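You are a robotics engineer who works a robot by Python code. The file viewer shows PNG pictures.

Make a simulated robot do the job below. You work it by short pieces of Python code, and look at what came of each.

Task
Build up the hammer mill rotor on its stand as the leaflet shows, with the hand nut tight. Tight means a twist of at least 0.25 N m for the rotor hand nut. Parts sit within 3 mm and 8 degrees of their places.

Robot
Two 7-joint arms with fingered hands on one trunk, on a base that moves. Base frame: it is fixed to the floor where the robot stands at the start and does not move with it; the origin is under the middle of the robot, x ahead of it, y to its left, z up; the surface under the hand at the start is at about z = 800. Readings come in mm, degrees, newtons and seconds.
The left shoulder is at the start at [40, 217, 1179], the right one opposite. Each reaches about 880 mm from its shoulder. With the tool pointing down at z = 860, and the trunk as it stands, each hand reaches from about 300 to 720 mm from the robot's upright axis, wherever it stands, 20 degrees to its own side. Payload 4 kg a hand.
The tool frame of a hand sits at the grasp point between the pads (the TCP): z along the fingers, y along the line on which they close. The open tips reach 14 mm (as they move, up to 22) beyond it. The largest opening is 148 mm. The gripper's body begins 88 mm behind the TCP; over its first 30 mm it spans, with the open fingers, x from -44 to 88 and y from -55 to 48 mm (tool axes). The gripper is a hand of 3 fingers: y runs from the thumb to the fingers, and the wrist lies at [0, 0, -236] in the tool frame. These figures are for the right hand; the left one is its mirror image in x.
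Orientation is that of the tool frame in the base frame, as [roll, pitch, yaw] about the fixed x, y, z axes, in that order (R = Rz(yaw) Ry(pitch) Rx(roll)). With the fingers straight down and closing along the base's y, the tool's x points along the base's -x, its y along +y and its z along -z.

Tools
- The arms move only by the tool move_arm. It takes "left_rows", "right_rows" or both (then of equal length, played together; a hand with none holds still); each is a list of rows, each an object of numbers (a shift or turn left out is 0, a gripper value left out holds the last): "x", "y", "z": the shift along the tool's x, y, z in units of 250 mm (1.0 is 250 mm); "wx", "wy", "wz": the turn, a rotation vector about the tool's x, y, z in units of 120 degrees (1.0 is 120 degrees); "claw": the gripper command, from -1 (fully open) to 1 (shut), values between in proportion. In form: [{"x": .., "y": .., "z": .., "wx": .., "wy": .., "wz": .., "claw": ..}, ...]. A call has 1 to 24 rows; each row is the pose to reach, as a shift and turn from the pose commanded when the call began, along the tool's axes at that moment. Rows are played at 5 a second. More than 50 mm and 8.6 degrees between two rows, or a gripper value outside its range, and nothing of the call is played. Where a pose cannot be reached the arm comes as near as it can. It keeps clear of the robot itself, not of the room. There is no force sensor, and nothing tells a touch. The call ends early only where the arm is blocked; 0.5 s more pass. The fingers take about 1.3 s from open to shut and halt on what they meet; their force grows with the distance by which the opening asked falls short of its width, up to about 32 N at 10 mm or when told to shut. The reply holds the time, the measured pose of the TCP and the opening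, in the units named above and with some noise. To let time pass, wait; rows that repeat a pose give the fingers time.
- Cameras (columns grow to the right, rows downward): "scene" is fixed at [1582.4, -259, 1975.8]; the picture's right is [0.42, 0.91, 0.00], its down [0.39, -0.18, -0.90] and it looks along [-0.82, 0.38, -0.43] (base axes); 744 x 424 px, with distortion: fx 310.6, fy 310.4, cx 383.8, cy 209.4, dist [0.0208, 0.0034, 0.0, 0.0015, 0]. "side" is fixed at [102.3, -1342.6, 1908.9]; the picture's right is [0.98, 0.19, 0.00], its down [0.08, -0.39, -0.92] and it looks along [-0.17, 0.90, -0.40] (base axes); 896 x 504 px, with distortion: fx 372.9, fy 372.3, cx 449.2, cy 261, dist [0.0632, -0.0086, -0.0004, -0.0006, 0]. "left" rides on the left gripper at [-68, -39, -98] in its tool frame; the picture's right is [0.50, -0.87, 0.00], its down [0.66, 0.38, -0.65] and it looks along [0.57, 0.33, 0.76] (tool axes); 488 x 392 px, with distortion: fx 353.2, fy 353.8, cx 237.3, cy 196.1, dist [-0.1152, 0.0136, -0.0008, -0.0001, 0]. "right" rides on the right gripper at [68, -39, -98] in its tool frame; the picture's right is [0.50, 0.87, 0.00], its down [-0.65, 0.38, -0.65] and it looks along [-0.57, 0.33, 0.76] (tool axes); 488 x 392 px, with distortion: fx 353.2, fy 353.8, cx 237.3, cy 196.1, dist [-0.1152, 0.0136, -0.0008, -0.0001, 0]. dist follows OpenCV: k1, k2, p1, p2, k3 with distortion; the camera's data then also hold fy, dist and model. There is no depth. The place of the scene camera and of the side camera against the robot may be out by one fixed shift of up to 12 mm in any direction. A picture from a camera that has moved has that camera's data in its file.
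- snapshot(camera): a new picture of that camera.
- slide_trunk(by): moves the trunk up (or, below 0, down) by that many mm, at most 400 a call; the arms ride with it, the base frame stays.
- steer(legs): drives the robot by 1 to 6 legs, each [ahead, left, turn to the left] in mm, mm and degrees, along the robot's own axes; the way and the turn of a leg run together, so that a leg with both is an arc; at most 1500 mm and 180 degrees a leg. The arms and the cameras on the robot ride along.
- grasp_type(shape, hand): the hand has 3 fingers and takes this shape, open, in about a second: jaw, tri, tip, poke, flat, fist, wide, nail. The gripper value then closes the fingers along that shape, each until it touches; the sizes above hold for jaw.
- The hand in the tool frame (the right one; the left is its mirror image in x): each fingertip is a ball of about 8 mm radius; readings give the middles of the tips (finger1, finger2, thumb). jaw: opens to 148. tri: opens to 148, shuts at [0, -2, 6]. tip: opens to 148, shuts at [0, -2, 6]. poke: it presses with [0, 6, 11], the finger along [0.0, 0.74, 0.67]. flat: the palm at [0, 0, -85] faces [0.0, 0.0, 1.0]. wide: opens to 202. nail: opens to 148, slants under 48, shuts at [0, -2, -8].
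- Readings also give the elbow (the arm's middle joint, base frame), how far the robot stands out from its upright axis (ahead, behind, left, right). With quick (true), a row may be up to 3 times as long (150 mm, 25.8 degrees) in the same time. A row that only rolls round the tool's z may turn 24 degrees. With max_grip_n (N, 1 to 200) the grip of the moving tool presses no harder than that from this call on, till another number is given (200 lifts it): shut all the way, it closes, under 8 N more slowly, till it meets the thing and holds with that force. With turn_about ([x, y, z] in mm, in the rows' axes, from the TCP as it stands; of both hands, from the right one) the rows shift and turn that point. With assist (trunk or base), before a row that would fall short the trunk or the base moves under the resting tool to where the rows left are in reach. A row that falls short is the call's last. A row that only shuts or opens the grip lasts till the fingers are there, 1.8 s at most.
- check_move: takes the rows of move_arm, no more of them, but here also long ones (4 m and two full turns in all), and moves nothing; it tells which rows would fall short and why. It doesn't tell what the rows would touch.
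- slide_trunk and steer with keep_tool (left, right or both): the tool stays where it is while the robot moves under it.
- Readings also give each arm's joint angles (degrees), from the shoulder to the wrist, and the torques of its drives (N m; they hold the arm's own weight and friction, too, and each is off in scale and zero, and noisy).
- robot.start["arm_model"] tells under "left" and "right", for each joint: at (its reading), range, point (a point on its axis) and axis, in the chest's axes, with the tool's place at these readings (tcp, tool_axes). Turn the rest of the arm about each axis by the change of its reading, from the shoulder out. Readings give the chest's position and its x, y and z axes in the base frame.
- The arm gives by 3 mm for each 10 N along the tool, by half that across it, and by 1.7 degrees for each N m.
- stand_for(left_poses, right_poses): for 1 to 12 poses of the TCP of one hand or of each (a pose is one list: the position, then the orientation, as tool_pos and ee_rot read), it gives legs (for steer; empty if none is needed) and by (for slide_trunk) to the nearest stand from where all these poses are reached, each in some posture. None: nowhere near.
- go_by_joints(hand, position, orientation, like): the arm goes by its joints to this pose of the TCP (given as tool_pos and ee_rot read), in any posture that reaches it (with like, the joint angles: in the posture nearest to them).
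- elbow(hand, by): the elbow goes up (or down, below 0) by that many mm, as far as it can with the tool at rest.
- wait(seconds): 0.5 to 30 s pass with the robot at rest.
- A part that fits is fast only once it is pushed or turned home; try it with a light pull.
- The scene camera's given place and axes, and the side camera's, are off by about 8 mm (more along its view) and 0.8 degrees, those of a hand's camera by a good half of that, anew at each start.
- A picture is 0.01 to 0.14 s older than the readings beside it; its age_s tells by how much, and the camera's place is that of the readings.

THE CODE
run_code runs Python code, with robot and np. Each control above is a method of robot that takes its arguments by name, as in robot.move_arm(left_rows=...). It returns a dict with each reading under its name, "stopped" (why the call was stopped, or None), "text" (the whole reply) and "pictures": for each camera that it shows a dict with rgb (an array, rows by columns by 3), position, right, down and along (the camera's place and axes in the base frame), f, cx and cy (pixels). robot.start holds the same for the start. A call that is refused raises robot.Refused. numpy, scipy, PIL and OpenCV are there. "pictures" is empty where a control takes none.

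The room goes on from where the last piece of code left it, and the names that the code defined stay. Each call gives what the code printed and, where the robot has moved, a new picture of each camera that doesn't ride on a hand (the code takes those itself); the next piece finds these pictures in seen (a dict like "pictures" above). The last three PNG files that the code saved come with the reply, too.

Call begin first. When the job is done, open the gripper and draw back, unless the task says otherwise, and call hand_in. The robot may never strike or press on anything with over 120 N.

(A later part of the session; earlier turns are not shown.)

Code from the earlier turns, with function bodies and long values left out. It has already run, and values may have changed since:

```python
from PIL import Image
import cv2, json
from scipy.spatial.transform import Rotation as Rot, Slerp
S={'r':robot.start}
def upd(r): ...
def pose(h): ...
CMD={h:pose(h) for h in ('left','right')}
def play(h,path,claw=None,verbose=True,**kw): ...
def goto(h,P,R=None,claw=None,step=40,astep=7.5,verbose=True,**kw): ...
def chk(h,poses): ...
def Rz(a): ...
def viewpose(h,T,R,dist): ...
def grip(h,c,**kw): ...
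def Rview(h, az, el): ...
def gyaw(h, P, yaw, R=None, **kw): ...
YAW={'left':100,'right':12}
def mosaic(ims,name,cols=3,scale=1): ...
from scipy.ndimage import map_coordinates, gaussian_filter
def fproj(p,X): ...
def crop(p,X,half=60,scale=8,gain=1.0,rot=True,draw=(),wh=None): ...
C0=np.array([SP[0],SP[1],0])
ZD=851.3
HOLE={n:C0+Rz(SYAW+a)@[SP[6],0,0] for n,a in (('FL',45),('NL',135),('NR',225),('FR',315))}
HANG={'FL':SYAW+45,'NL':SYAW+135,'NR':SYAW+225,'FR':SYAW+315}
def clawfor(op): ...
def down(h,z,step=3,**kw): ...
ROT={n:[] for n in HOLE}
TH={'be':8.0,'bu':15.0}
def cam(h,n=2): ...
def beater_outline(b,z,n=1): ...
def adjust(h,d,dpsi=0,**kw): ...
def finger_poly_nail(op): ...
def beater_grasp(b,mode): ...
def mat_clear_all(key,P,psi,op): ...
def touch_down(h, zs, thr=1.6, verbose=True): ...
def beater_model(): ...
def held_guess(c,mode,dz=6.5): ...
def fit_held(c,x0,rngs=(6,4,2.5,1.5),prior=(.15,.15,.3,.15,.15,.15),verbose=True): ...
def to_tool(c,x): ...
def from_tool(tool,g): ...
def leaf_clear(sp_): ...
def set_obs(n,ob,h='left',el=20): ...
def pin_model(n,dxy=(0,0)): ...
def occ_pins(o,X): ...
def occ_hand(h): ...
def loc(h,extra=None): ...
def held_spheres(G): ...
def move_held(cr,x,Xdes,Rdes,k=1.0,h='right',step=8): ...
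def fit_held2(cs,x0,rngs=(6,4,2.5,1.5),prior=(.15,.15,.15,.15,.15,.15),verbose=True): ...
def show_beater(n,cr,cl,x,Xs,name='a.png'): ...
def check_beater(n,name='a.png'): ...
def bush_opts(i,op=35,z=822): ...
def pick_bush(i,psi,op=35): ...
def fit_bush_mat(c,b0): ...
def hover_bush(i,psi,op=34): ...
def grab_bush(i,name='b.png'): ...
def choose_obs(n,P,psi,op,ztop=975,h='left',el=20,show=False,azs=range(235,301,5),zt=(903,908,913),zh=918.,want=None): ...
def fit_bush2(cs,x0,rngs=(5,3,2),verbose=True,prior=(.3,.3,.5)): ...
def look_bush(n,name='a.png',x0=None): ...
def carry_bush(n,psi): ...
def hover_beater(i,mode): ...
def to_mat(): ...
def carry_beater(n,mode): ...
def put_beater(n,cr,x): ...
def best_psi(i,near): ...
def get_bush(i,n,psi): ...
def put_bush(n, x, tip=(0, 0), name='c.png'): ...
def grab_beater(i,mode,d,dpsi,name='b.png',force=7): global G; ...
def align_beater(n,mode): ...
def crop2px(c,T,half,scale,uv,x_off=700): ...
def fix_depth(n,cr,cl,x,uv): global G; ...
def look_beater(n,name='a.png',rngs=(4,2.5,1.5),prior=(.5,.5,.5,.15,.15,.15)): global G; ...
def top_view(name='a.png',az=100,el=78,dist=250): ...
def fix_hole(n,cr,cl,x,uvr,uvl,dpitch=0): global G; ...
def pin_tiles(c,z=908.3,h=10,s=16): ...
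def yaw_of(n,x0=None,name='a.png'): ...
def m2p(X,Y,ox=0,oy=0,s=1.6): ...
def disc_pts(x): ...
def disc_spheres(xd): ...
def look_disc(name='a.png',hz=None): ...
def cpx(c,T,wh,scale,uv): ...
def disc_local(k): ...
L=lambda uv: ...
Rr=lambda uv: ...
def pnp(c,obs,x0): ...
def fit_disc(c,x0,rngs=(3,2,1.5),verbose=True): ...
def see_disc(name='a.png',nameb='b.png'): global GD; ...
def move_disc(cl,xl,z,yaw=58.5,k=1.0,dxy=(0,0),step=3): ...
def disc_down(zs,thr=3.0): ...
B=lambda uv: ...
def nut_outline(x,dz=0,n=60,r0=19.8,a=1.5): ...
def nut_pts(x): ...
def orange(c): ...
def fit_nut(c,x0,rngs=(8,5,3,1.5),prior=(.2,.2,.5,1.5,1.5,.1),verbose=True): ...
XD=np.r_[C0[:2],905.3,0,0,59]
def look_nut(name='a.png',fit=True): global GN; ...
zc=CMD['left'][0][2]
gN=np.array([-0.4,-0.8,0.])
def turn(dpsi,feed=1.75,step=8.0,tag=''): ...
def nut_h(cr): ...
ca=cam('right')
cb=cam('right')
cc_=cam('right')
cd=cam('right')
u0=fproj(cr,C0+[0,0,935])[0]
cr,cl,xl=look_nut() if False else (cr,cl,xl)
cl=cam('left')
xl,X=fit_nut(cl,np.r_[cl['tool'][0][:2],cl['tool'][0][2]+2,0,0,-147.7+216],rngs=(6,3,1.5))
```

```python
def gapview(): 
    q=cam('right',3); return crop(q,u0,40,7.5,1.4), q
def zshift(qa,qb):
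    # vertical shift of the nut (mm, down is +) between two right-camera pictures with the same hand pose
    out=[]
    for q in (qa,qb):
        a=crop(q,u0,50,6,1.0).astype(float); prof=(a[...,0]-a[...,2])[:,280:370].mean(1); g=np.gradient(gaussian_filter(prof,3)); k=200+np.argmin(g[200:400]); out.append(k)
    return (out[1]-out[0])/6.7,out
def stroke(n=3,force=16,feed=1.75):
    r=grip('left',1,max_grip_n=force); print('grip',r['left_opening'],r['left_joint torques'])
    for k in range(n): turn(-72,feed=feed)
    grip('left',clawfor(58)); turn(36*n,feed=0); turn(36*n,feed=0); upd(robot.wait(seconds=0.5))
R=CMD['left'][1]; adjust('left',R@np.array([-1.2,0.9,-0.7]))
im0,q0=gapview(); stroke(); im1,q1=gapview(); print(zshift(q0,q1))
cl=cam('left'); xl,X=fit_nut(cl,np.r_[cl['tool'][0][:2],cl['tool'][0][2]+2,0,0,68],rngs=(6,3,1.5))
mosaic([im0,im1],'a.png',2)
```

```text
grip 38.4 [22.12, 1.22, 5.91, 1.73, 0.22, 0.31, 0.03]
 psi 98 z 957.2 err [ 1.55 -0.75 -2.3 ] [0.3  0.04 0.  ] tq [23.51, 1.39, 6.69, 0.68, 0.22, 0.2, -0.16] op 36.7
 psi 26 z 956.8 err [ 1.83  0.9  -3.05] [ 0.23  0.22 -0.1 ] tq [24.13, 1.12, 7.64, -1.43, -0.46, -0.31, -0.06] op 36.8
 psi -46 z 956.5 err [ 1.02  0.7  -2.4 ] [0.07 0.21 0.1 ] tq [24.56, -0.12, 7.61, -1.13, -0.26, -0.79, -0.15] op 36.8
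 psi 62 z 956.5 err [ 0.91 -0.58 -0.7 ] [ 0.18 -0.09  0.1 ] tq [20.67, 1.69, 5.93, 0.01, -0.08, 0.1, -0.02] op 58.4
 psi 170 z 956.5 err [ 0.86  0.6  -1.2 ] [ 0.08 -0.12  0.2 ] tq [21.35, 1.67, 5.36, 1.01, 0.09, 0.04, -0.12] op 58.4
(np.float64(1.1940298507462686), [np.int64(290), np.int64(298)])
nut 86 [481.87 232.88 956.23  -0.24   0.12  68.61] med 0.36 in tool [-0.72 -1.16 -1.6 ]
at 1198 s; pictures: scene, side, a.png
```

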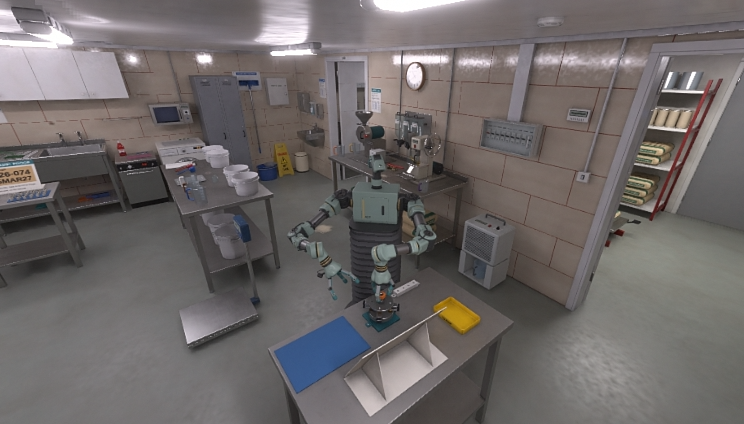

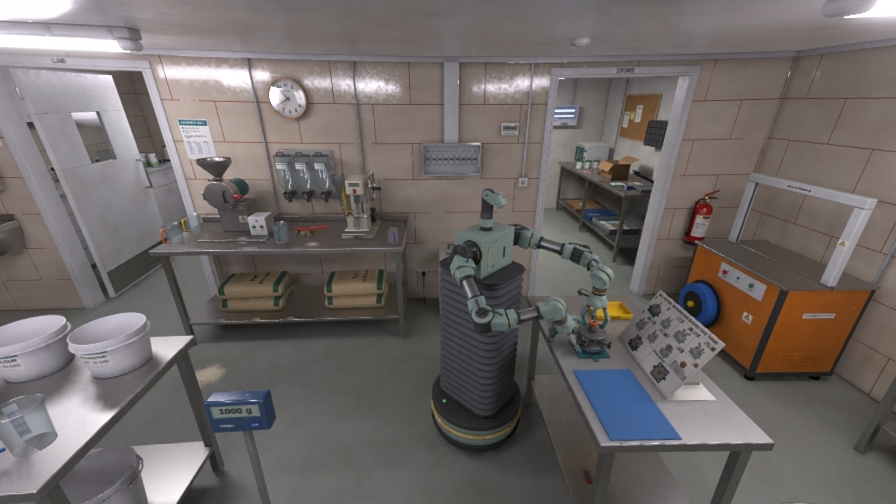

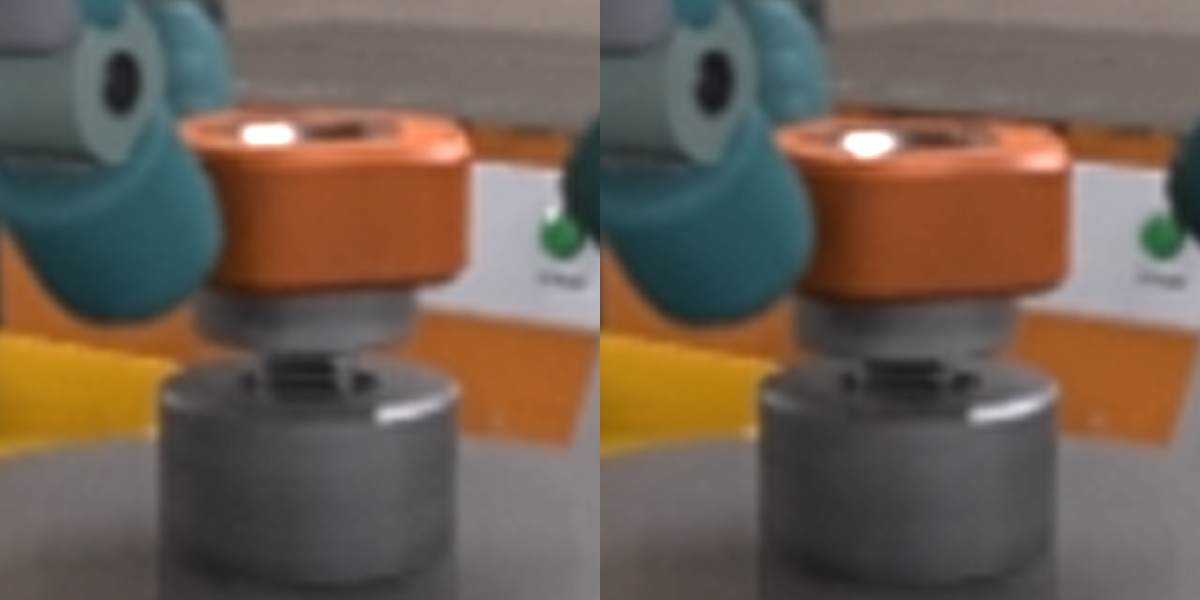

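```python
def stroke(nseg=6,seg=36,force=16,thr=0.42):
    r=grip('left',1,max_grip_n=force); adjust('left',np.array([0,0,-1.4])); tot=0; tight=False; T7=[]
    import io,contextlib
    for k in range(nseg):
        with contextlib.redirect_stdout(io.StringIO()): r=turn(-seg)
        tot+=seg; t=r['left_joint torques']; T7.append((t[6],round(t[0],1)))
        if abs(t[6])>thr: tight=True; break
    print('turned',tot,T7,'op',r['left_opening'])
    if tight: return True
    grip('left',clawfor(58)); adjust('left',np.array([0,0,1.4]))
    with contextlib.redirect_stdout(io.StringIO()): turn(tot/2,feed=0); turn(tot/2,feed=0)
    upd(robot.wait(seconds=0.5)); return False
ims=[]; qp=q1
for k in range(4):
    tight=stroke(); im,q=gapview(); ims.append(im)
    if tight: break
    print(zshift(qp,q)); qp=q
    cl=cam('left'); xl,X=fit_nut(cl,np.r_[cl['tool'][0][:2],cl['tool'][0][2]+2,0,0,68],rngs=(6,3,1.5))
mosaic(ims,'a.png',2)
```

```text
turned 216 [(-0.12, 20.5), (-0.17, 20.8), (-0.15, 20.6), (-0.11, 20.3), (-0.16, 19.3), (-0.14, 20.1)] op 37.1
(np.float64(1.1940298507462686), [np.int64(298), np.int64(306)])
nut 85 [483.2  234.18 955.42  -0.19   0.05  69.56] med 0.4 in tool [-1.18 -1.82 -1.52]
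turned 216 [(-0.14, 19.8), (-0.16, 21.1), (-0.14, 21.3), (-0.15, 21.6), (-0.13, 21.2), (-0.15, 19.6)] op 37.3
(np.float64(1.044776119402985), [np.int64(306), np.int64(313)])
nut 85 [481.11 234.12 955.19  -0.2    0.01  69.83] med 0.41 in tool [-0.73 -1.92 -1.45]
turned 216 [(-0.15, 21.0), (-0.16, 21.3), (-0.11, 21.2), (-0.15, 20.7), (-0.14, 19.9), (-0.13, 20.1)] op 36.4
(np.float64(1.044776119402985), [np.int64(313), np.int64(320)])
nut 83 [480.98 232.64 953.77  -0.11  -0.03  70.12] med 0.42 in tool [-0.26 -1.87 -1.49]
turned 216 [(-0.13, 19.5), (-0.15, 19.5), (-0.15, 20.2), (-0.11, 18.7), (-0.17, 19.2), (-0.08, 19.6)] op 35.3
(np.float64(0.8955223880597015), [np.int64(320), np.int64(326)])
nut 84 [482.53 234.29 952.45  -0.11   0.04  70.29] med 0.37 in tool [-0.15 -2.16 -1.51]
at 1278 s; pictures: scene, side, a.png
```

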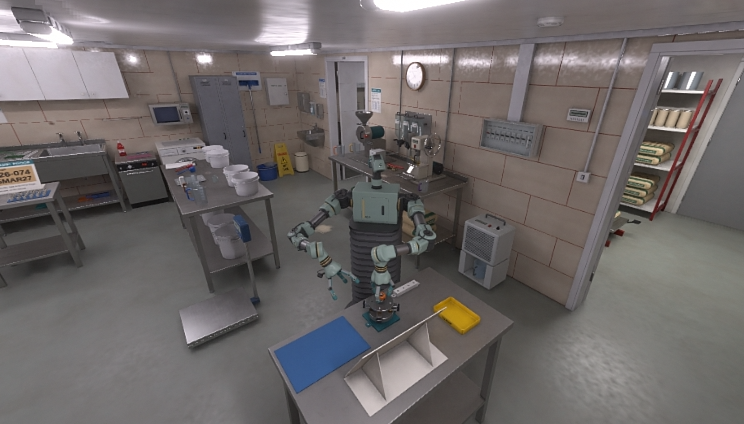

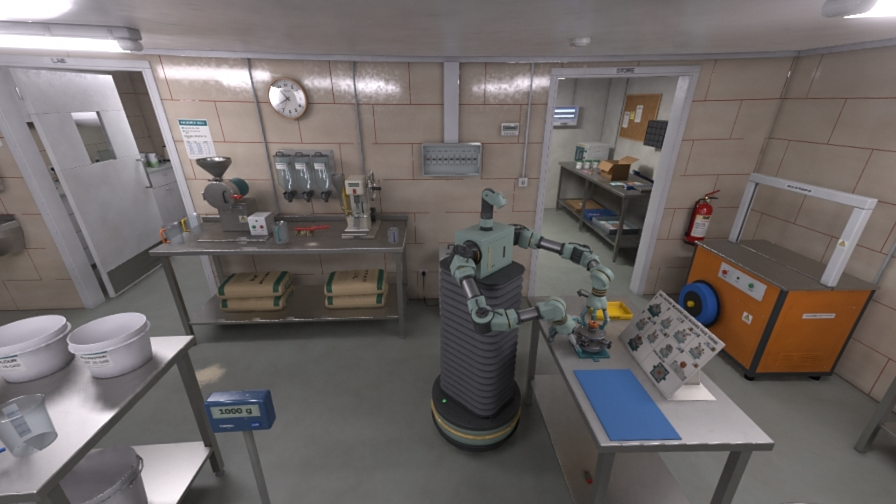

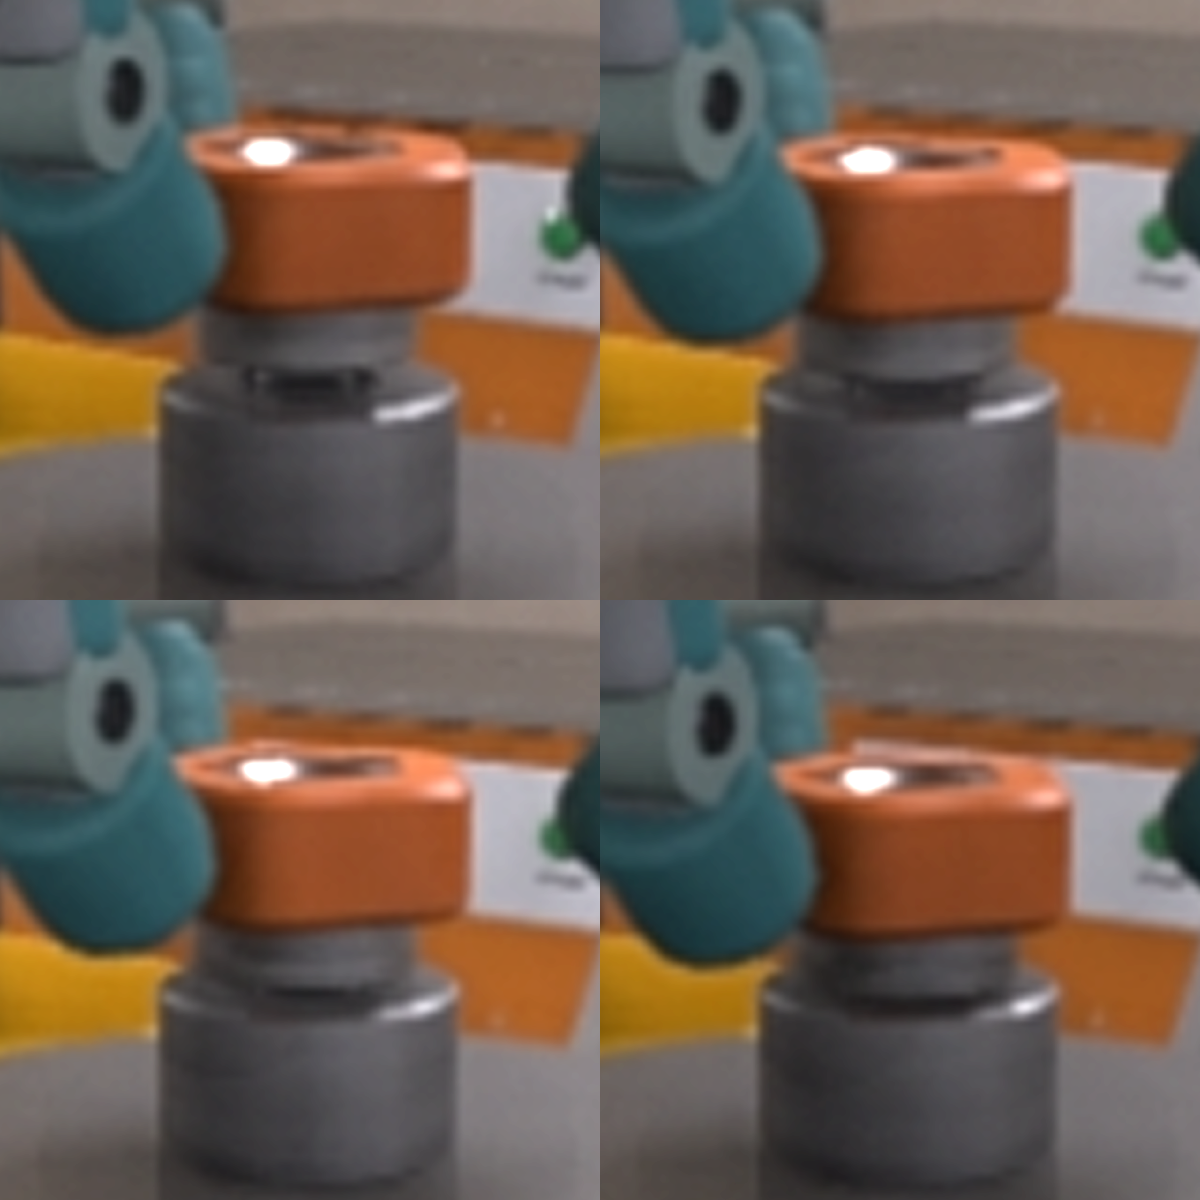

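```python
R=CMD['left'][1]; adjust('left',R@np.array([0.3,-1.0,0]))
ims=[]
for k in range(3):
    tight=stroke(18,12,force=20,thr=0.33); im,q=gapview(); ims.append(im)
    if tight: break
    print(zshift(qp,q)); qp=q
    cl=cam('left'); xl,X=fit_nut(cl,np.r_[cl['tool'][0][:2],cl['tool'][0][2]+2,0,0,70],rngs=(6,3,1.5))
    if abs(xl[5]-70.5)>4: print('nut lagged'); break
print(tight,YAW['left'],S['r']['left_joint torques'])
mosaic(ims,'a.png',len(ims))
```

```text
turned 192 [(-0.05, 20.0), (-0.06, 20.0), (-0.11, 19.7), (-0.14, 20.7), (-0.11, 20.6), (-0.14, 21.4), (-0.12, 21.1), (-0.08, 21.6), (-0.1, 21.1), (-0.09, 21.2), (-0.18, 20.1), (-0.16, 20.4), (-0.17, 20.3), (-0.29, 19.5), (-0.26, 19.7), (-0.34, 20.0)] op 36.7
True -22.0 [20.02, -0.55, 5.1, -0.11, 0.57, 0.04, -0.34]
at 1297 s; pictures: scene, side, a.png
```

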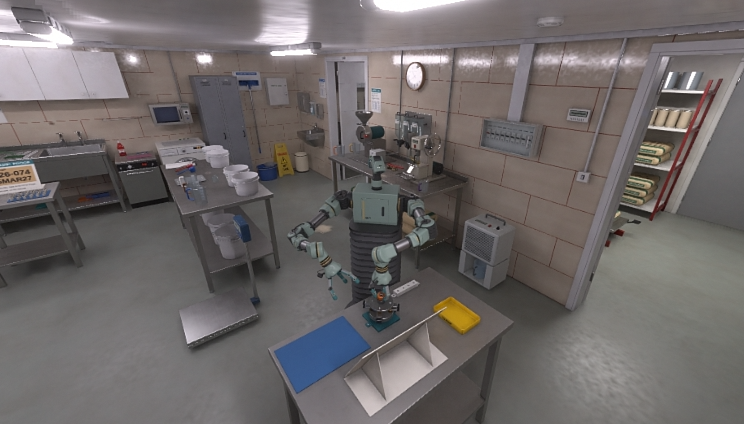

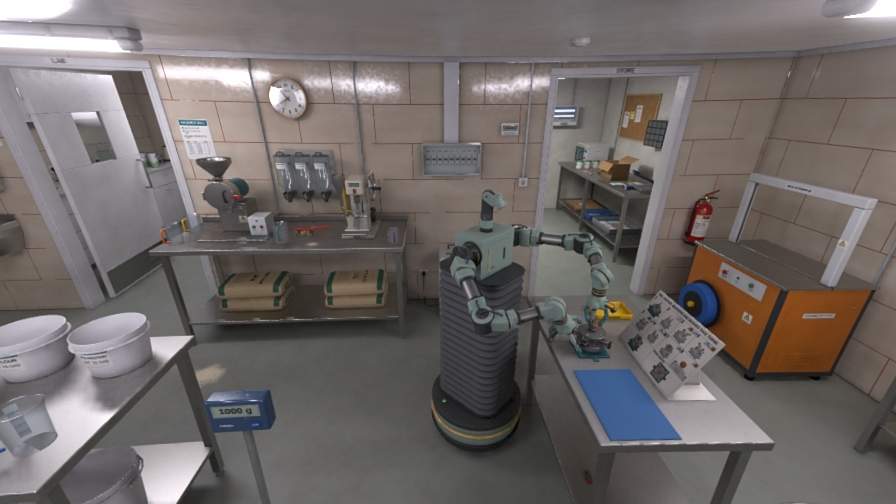

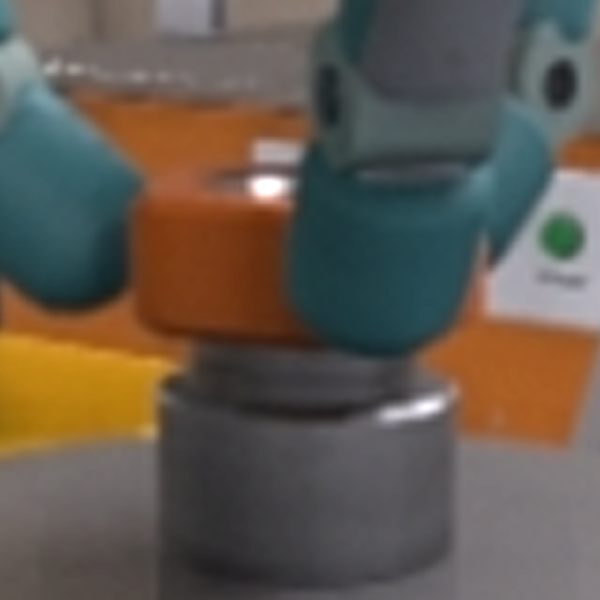

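```python
def t7(n=4):
    return np.mean([upd(robot.wait(seconds=0.5))['left_joint torques'][6] for _ in range(n)])
def nut_yaw(y0):
    cl=cam('left'); best=None
    xl,X=fit_nut(cl,np.r_[cl['tool'][0][:2],cl['tool'][0][2]+2,0,0,y0],rngs=(6,3,1.5),verbose=False); return cl,xl,X
import io,contextlib
r=grip('left',1,max_grip_n=30); print(r['left_opening'])
cl,xl,X=nut_yaw(70.5-192); print('psi',YAW['left'],'nut',xl[5].round(1),'t7',t7().round(2))
for k in range(9):
    with contextlib.redirect_stdout(io.StringIO()): r=turn(-8,step=4)
    t=t7(2); cl,xl,X=nut_yaw(xl[5]-5); print('psi',YAW['left'],'nut',xl[5].round(1),'t7',r['left_joint torques'][6],t.round(2),'op',r['left_opening'],'q7',r['left_joint angles'][6])
    if abs(t)>0.65: break
im,q=gapview(); mosaic([im,crop(cl,[244,210],150,2,1.4,draw=[(X,(0,255,0))])],'a.png',2)
```

```text
36.9
psi -22.0 nut -119.5 t7 -0.31
psi -30.0 nut -127.4 t7 -0.41 -0.38 op 36.9 q7 -61.0
psi -38.0 nut -135.2 t7 -0.48 -0.45 op 36.9 q7 -69.2
psi -46.0 nut -142.0 t7 -0.57 -0.53 op 36.9 q7 -76.5
psi -54.0 nut -148.7 t7 -0.64 -0.62 op 37.1 q7 -84.7
psi -62.0 nut -155.8 t7 -0.75 -0.7 op 37.1 q7 -92.1
at 1309 s; pictures: scene, side, a.png
```

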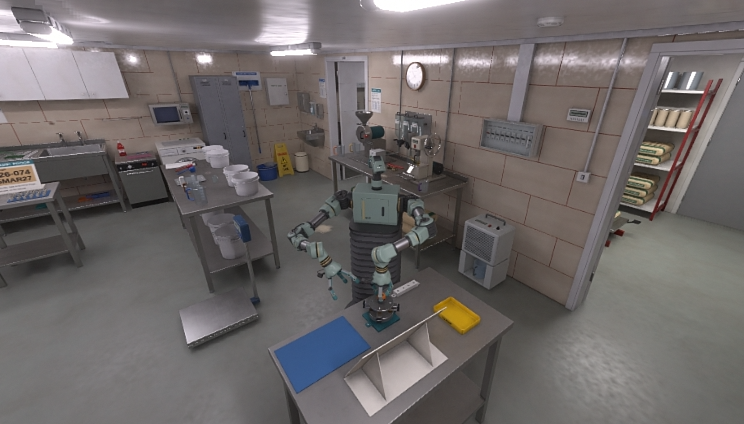

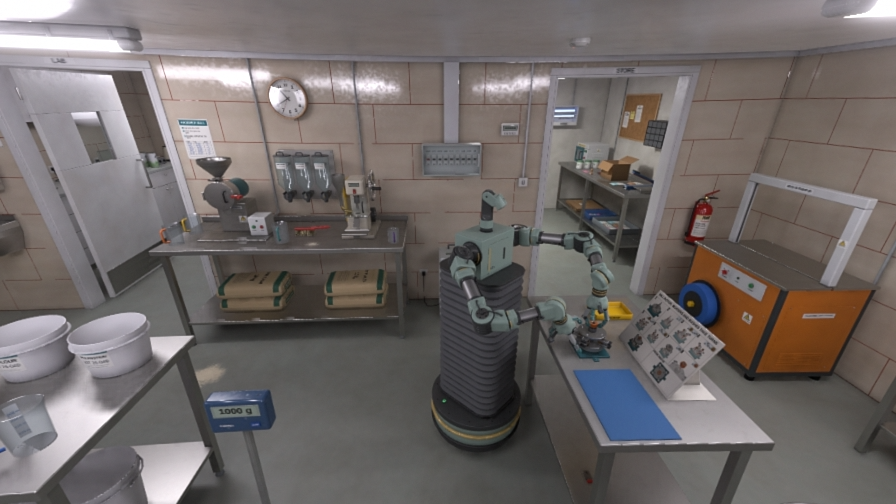

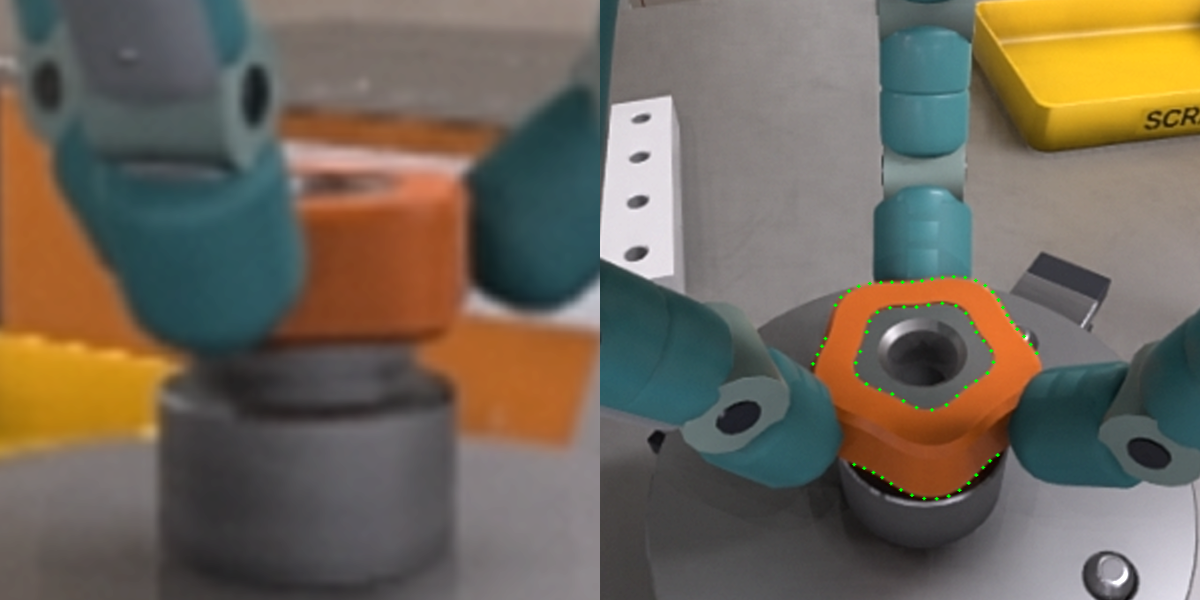

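```python
grip('left',clawfor(60)); adjust('left',np.array([0,0,1.4])); print('t7 free',t7(3))
cl,xl2,X=nut_yaw(xl[5]); print('nut yaw after release',xl2[5])
upd(robot.wait(seconds=3)); cl,xl3,X=nut_yaw(xl[5]); print('3 s later',xl3[5])
P=CMD['left'][0]; goto('left',[P[0],P[1],985],step=8,verbose=False); gyaw('left',[470,330,1030],20,verbose=False); gyaw('left',[420,470,1030],90)
upd(robot.wait(seconds=0.5)); cr=loc('right',disc_spheres(XD))
Image.fromarray(crop(cr,C0+[0,0,885],wh=(130,100),scale=5,gain=1.4)).save('a.png')
```

```text
t7 free -0.05333333333333334
nut yaw after release -155.02744437669756
3 s later -154.99417785882687
left at [ 420.4  470.7 1026.9] [179.8  -0.1 -89.8] err [ 0.4  0.7 -3.1] [-0.1  0.2  0.2] open 60.1 q [  99.   59.  -91.  123. -120.  113.   59.]
locate right 93 [-0.21  0.07  0.88  0.04  0.1   0.23] med 0.15
at 1323 s; pictures: scene, side, a.png
```

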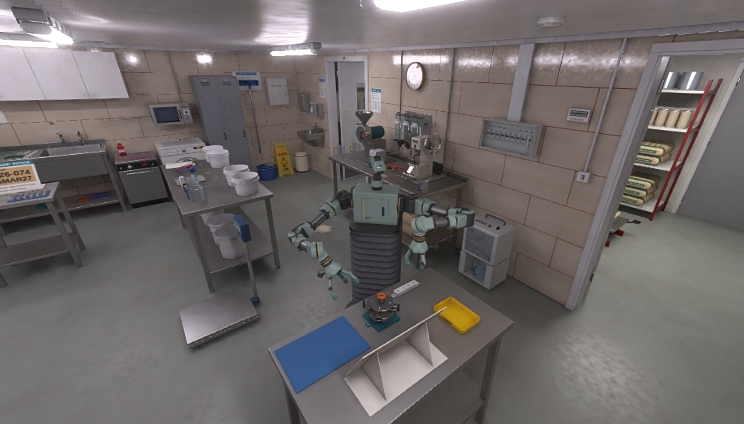

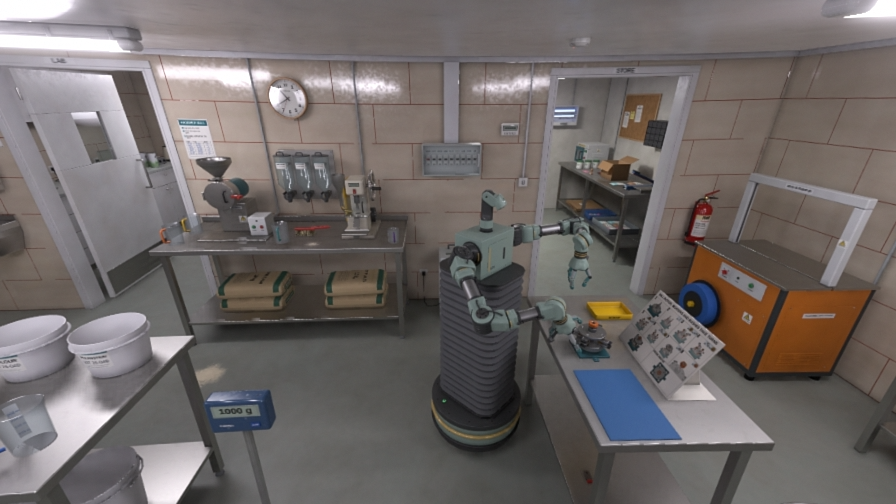

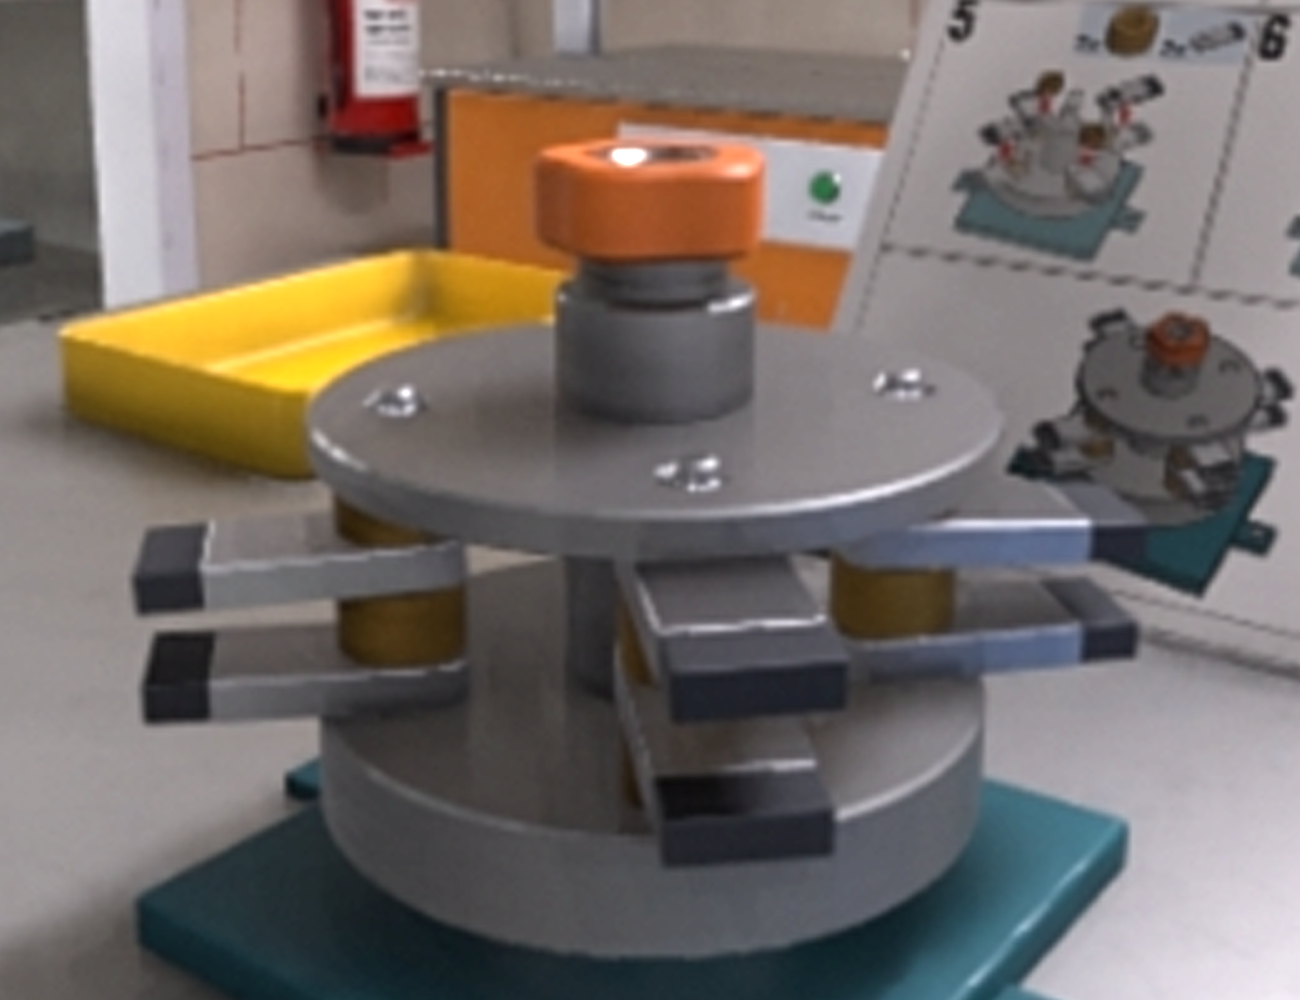

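```python
fin=[cr]
grip('left',-1)
R=Rview('left',284,14); P=viewpose('left',C0+[0,0,885],R,300); print(P,chk('left',[(P,R)]).split('\n')[0])
gyaw('left',[P[0],P[1]+20,1000],134,verbose=False); gyaw('left',P,134,R); upd(robot.wait(seconds=0.5)); c=loc('left',disc_spheres(XD)); fin.append(c)
Image.fromarray(crop(c,C0+[0,0,885],wh=(140,100),scale=4.5,gain=1.4)).save('a.png')
P=CMD['right'][0]; goto('right',[P[0]-40,P[1]-50,1010],verbose=False)
P=CMD['left'][0]; gyaw('left',[P[0],P[1],1040],134,verbose=False)
R=Rview('left',284,80); P=viewpose('left',C0+[0,0,890],R,290); print(P,chk('left',[(P,R)]).split('\n')[0])
gyaw('left',P,134,R); upd(robot.wait(seconds=0.5)); c=loc('left',disc_spheres(XD)); fin.append(c)
dr=[]
for m in HOLE:
    z=ZD
    for k in ROT[m]:
        z+=TH[k]
        if k=='be': dr.append((beater_outline([*HOLE[m][:2],HANG[m]],z-2)[:38],(255,0,0) if z<878 else (0,255,0)))
Image.fromarray(crop(c,C0+[0,0,880],135,4.5,1.3,draw=dr)).save('b.png')
```

```text
[441.74 398.13 922.64] every row is in reach
left at [444.1 396.3 921.1] [160.7 -29.8 -40.7] err [ 2.36 -1.83 -1.54] [0.18 0.04 0.12] open 146.7 q [  57.   66.  -71.  126. -134.   64.  120.]
locate left 51 [-1.08  0.27  1.08 -0.02 -0.1   0.04] med 0.26
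[ 474.96  264.87 1051.32] every row is in reach
left at [ 475.4  262.6 1048.1] [-163.6   26.1  -42. ] err [ 0.44 -2.27 -3.22] [-0.28 -0.05  0.18] open 146.7 q [ 103.   -1. -121.   39. -121.  145.   52.]
locate left 18 [ 0.   -0.02 -0.01  0.    0.03 -0.19] med 0.09
at 1334 s; pictures: scene, side, a.png, b.png
```

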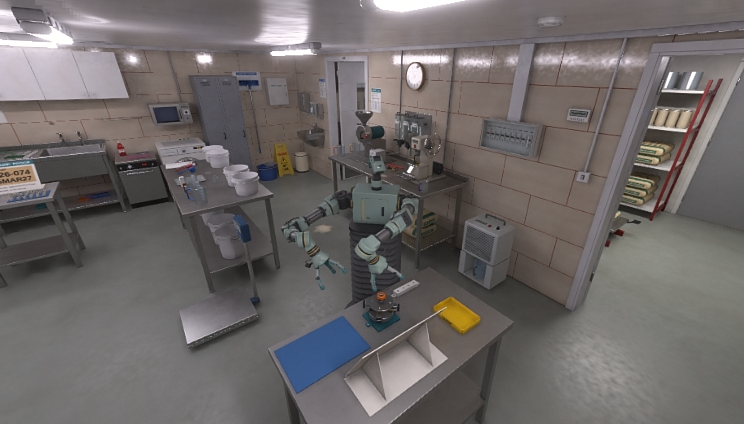

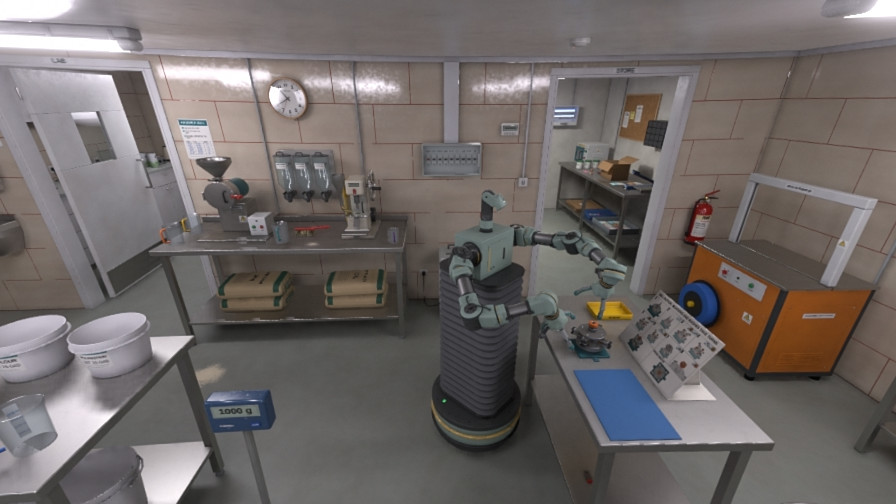

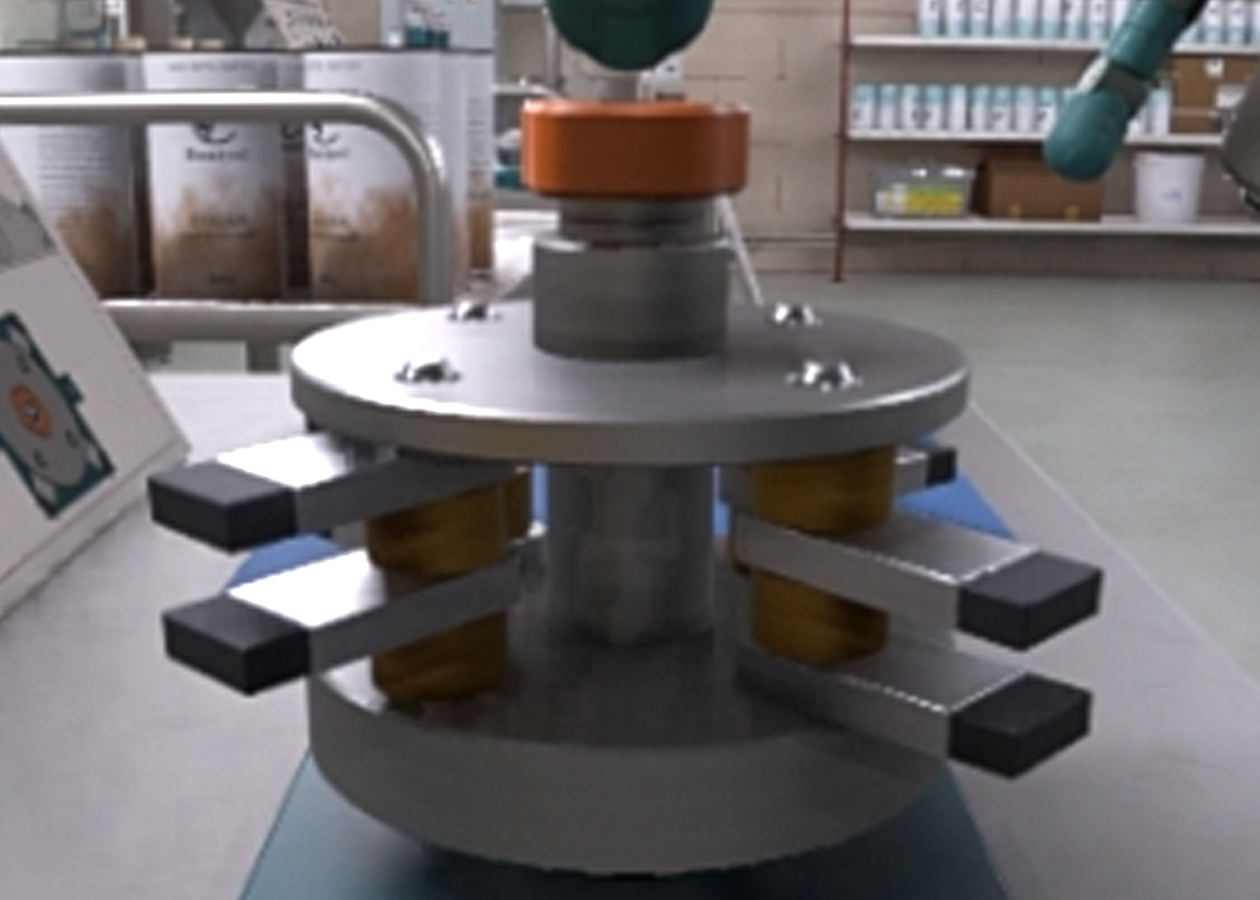

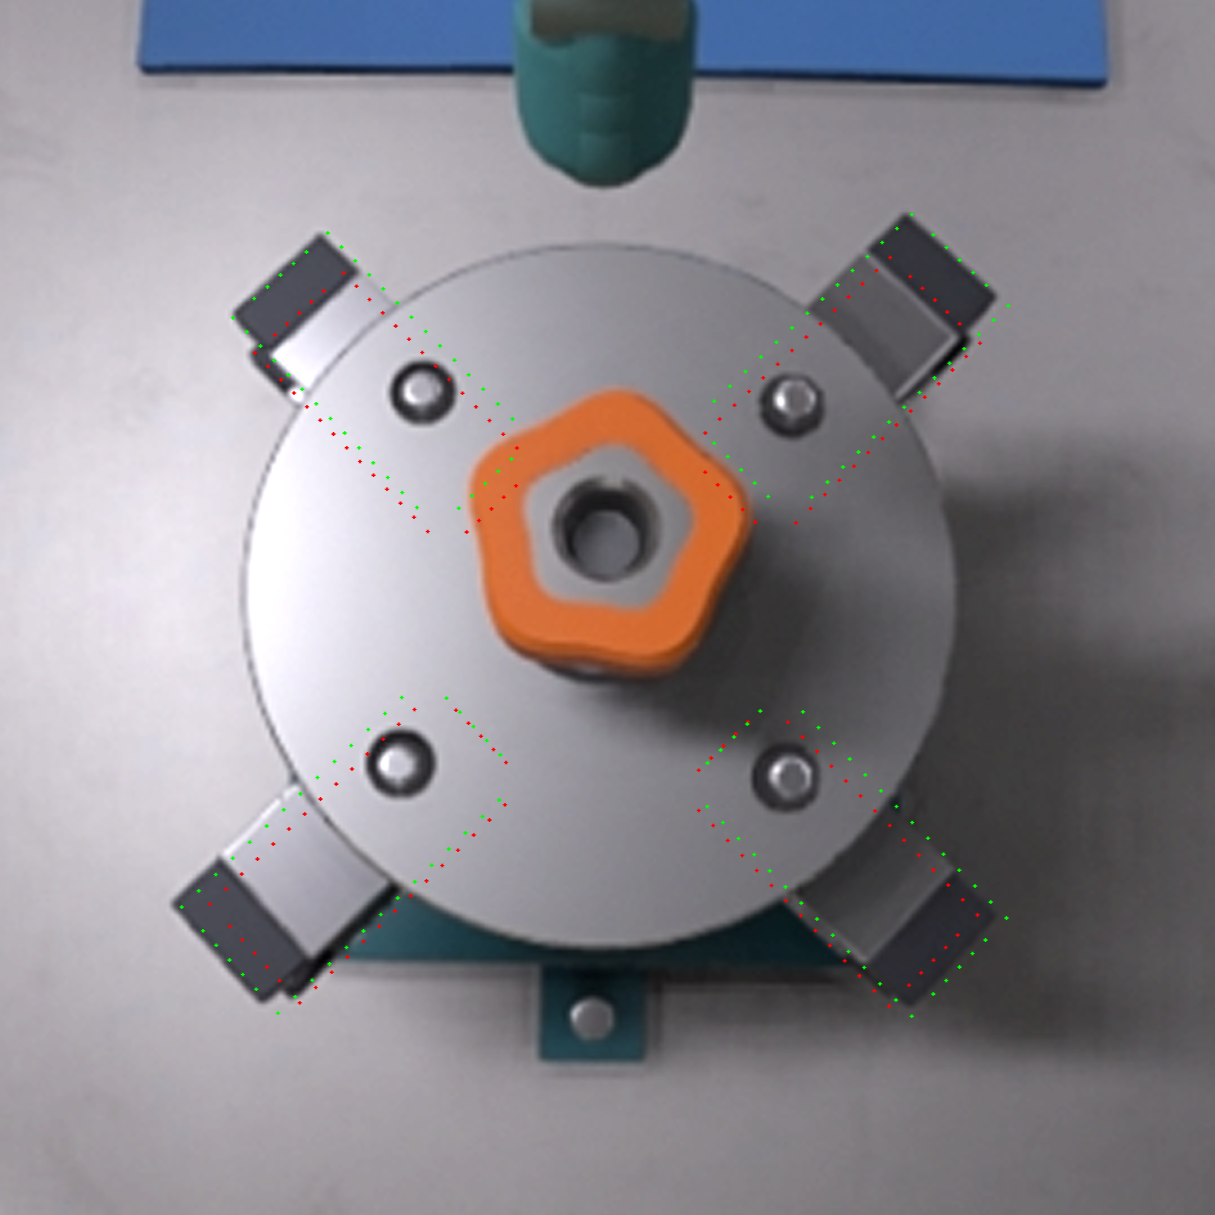

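```python
def tipz(c,px,m,side,along=46):
    p=HOLE[m]+Rz(HANG[m])@np.array([along,side*12,0]); zs=np.arange(845,905,0.1)
    uv=fproj(c,np.c_[np.full(len(zs),p[0]),np.full(len(zs),p[1]),zs]); k=np.argmin(np.abs(uv[:,1]-px[1])); return zs[k],(uv[k,0]-px[0])
cL,cR=fin[1],fin[0]
for nm,c,wh,sc,m,side,uv,nom in [('FL top',cL,(140,100),4.5,'FL',1,(229,513),895.3),('FL low',cL,(140,100),4.5,'FL',1,(245,655),873.3),('NL top',cL,(140,100),4.5,'NL',-1,(1025,611),881.3),('NL low',cL,(140,100),4.5,'NL',-1,(1016,737),859.3),
    ('NR top',cR,(130,100),5,'NR',-1,(669,675),895.3),('NR low',cR,(130,100),5,'NR',-1,(663,820),873.3),('FR top',cR,(130,100),5,'FR',-1,(1150,520),881.3),('FR low',cR,(130,100),5,'FR',-1,(1138,621),859.3)]:
    z,du=tipz(c,cpx(c,C0+[0,0,885],wh,sc,uv),m,side); print(nm,'tip z',z.round(1),'nominal',nom,'droop deg ~',np.degrees(np.arctan((nom+0.7-z)/46)).round(1),'du',du.round(1))
gyaw('left',[380,500,1040],60)
gyaw('right',[220,40,1040],20); grip('right',-1); grip('left',-1); upd(robot.wait(seconds=1))
a=seen['scene']['rgb']; s=robot.snapshot(camera='scene')['pictures']['scene']['rgb']; s0=robot.start['pictures']['scene']['rgb']
Image.fromarray(np.vstack([cv2.resize(q[255:424,260:530],None,fx=4,fy=4,interpolation=cv2.INTER_CUBIC) for q in (s0,s)])).save('a.png')
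```

```text
FL top tip z 893.2 nominal 895.3 droop deg ~ 3.5 du -2.1
FL low tip z 871.5 nominal 873.3 droop deg ~ 3.1 du -0.3
NL top tip z 879.5 nominal 881.3 droop deg ~ 3.1 du 0.1
NL low tip z 859.6 nominal 859.3 droop deg ~ 0.5 du 0.5
NR top tip z 893.5 nominal 895.3 droop deg ~ 3.1 du 0.8
NR low tip z 872.3 nominal 873.3 droop deg ~ 2.1 du -0.3
FR top tip z 880.2 nominal 881.3 droop deg ~ 2.2 du 0.2
FR low tip z 859.9 nominal 859.3 droop deg ~ 0.1 du -0.7
left at [ 381.7  498.9 1036.1] [ 179.7   -0.1 -119.9] err [ 1.7 -1.1 -3.9] [0.06 0.31 0.1 ] open 146.7 q [ 106.   63.  -97.  132. -115.  110.   35.]
right at [ 220.4   41.  1041. ] [-179.8   -0.1 -159.8] err [0.4 1.  1. ] [-0.22  0.03  0.2 ] open 134.7 q [  93.   42.  -82.  110. -127.  122.   65.]
at 1342 s; pictures: scene, side, a.png
```

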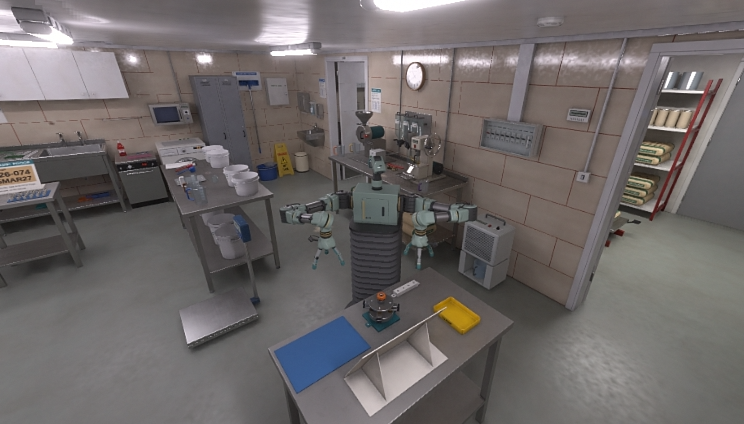

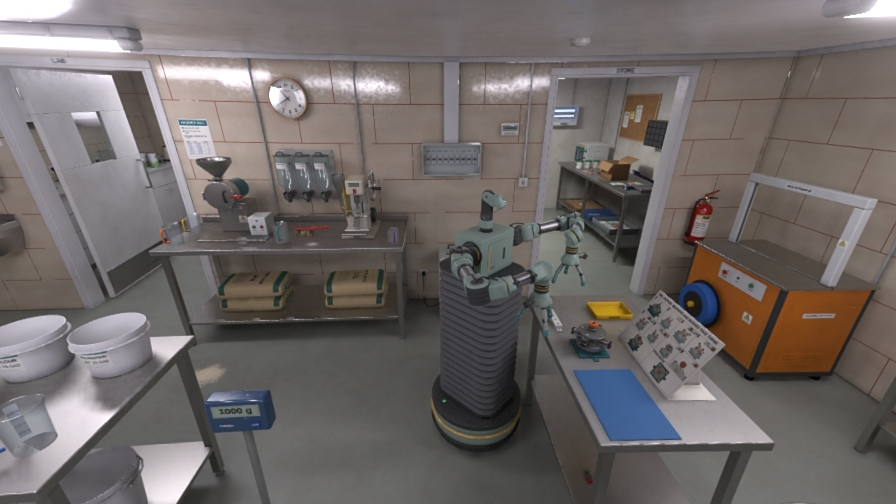

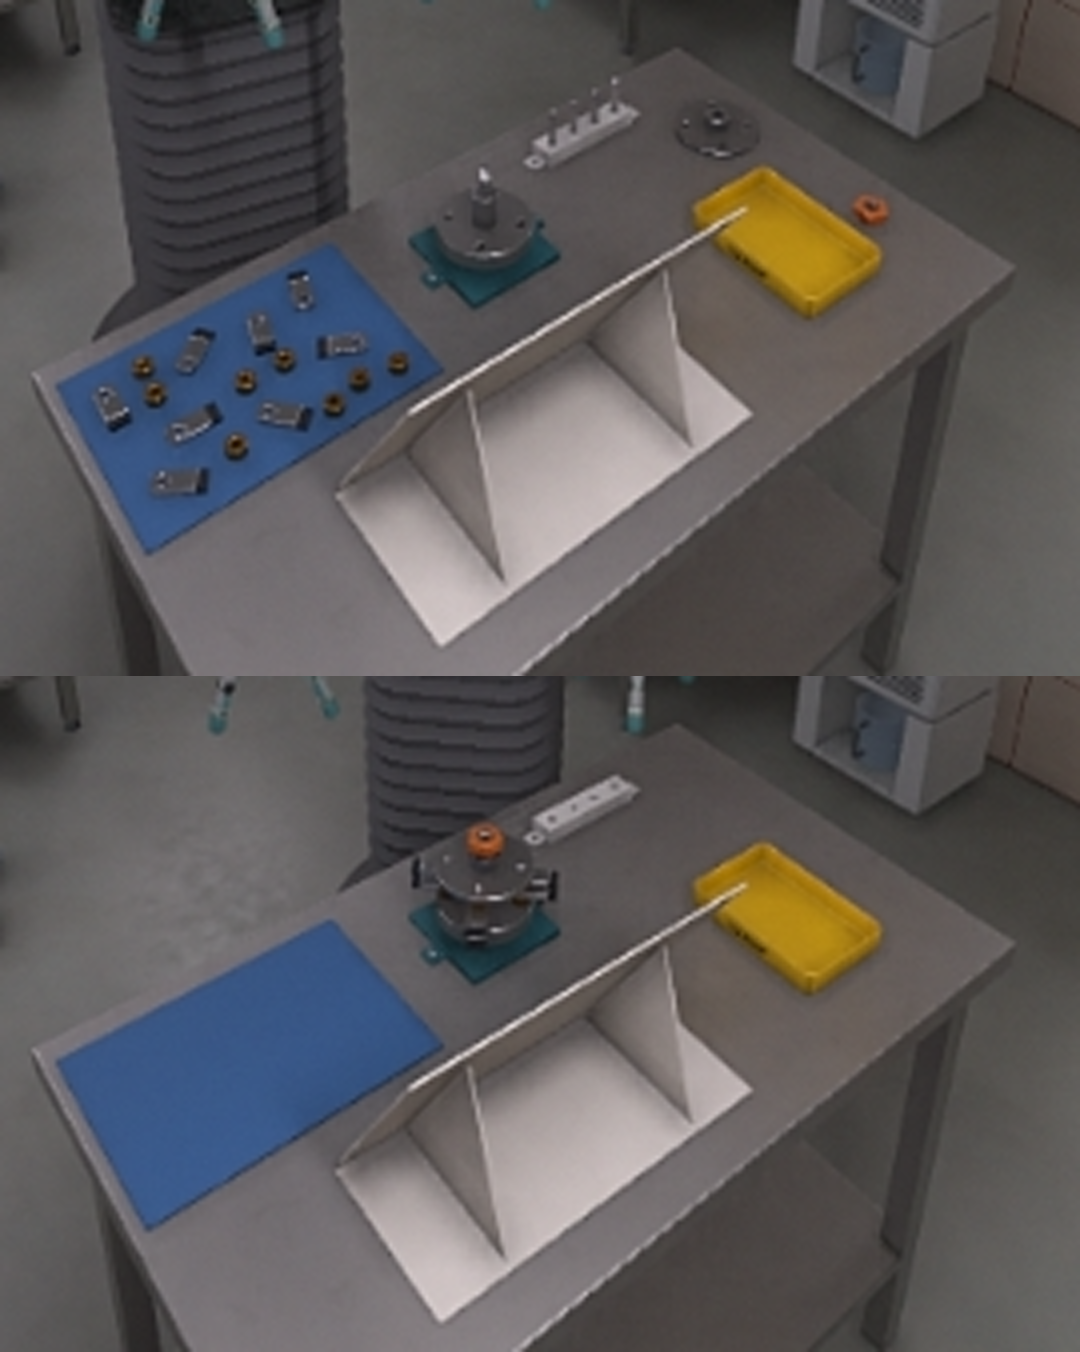

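Request:
hand_in()

```text
Handed in.
```

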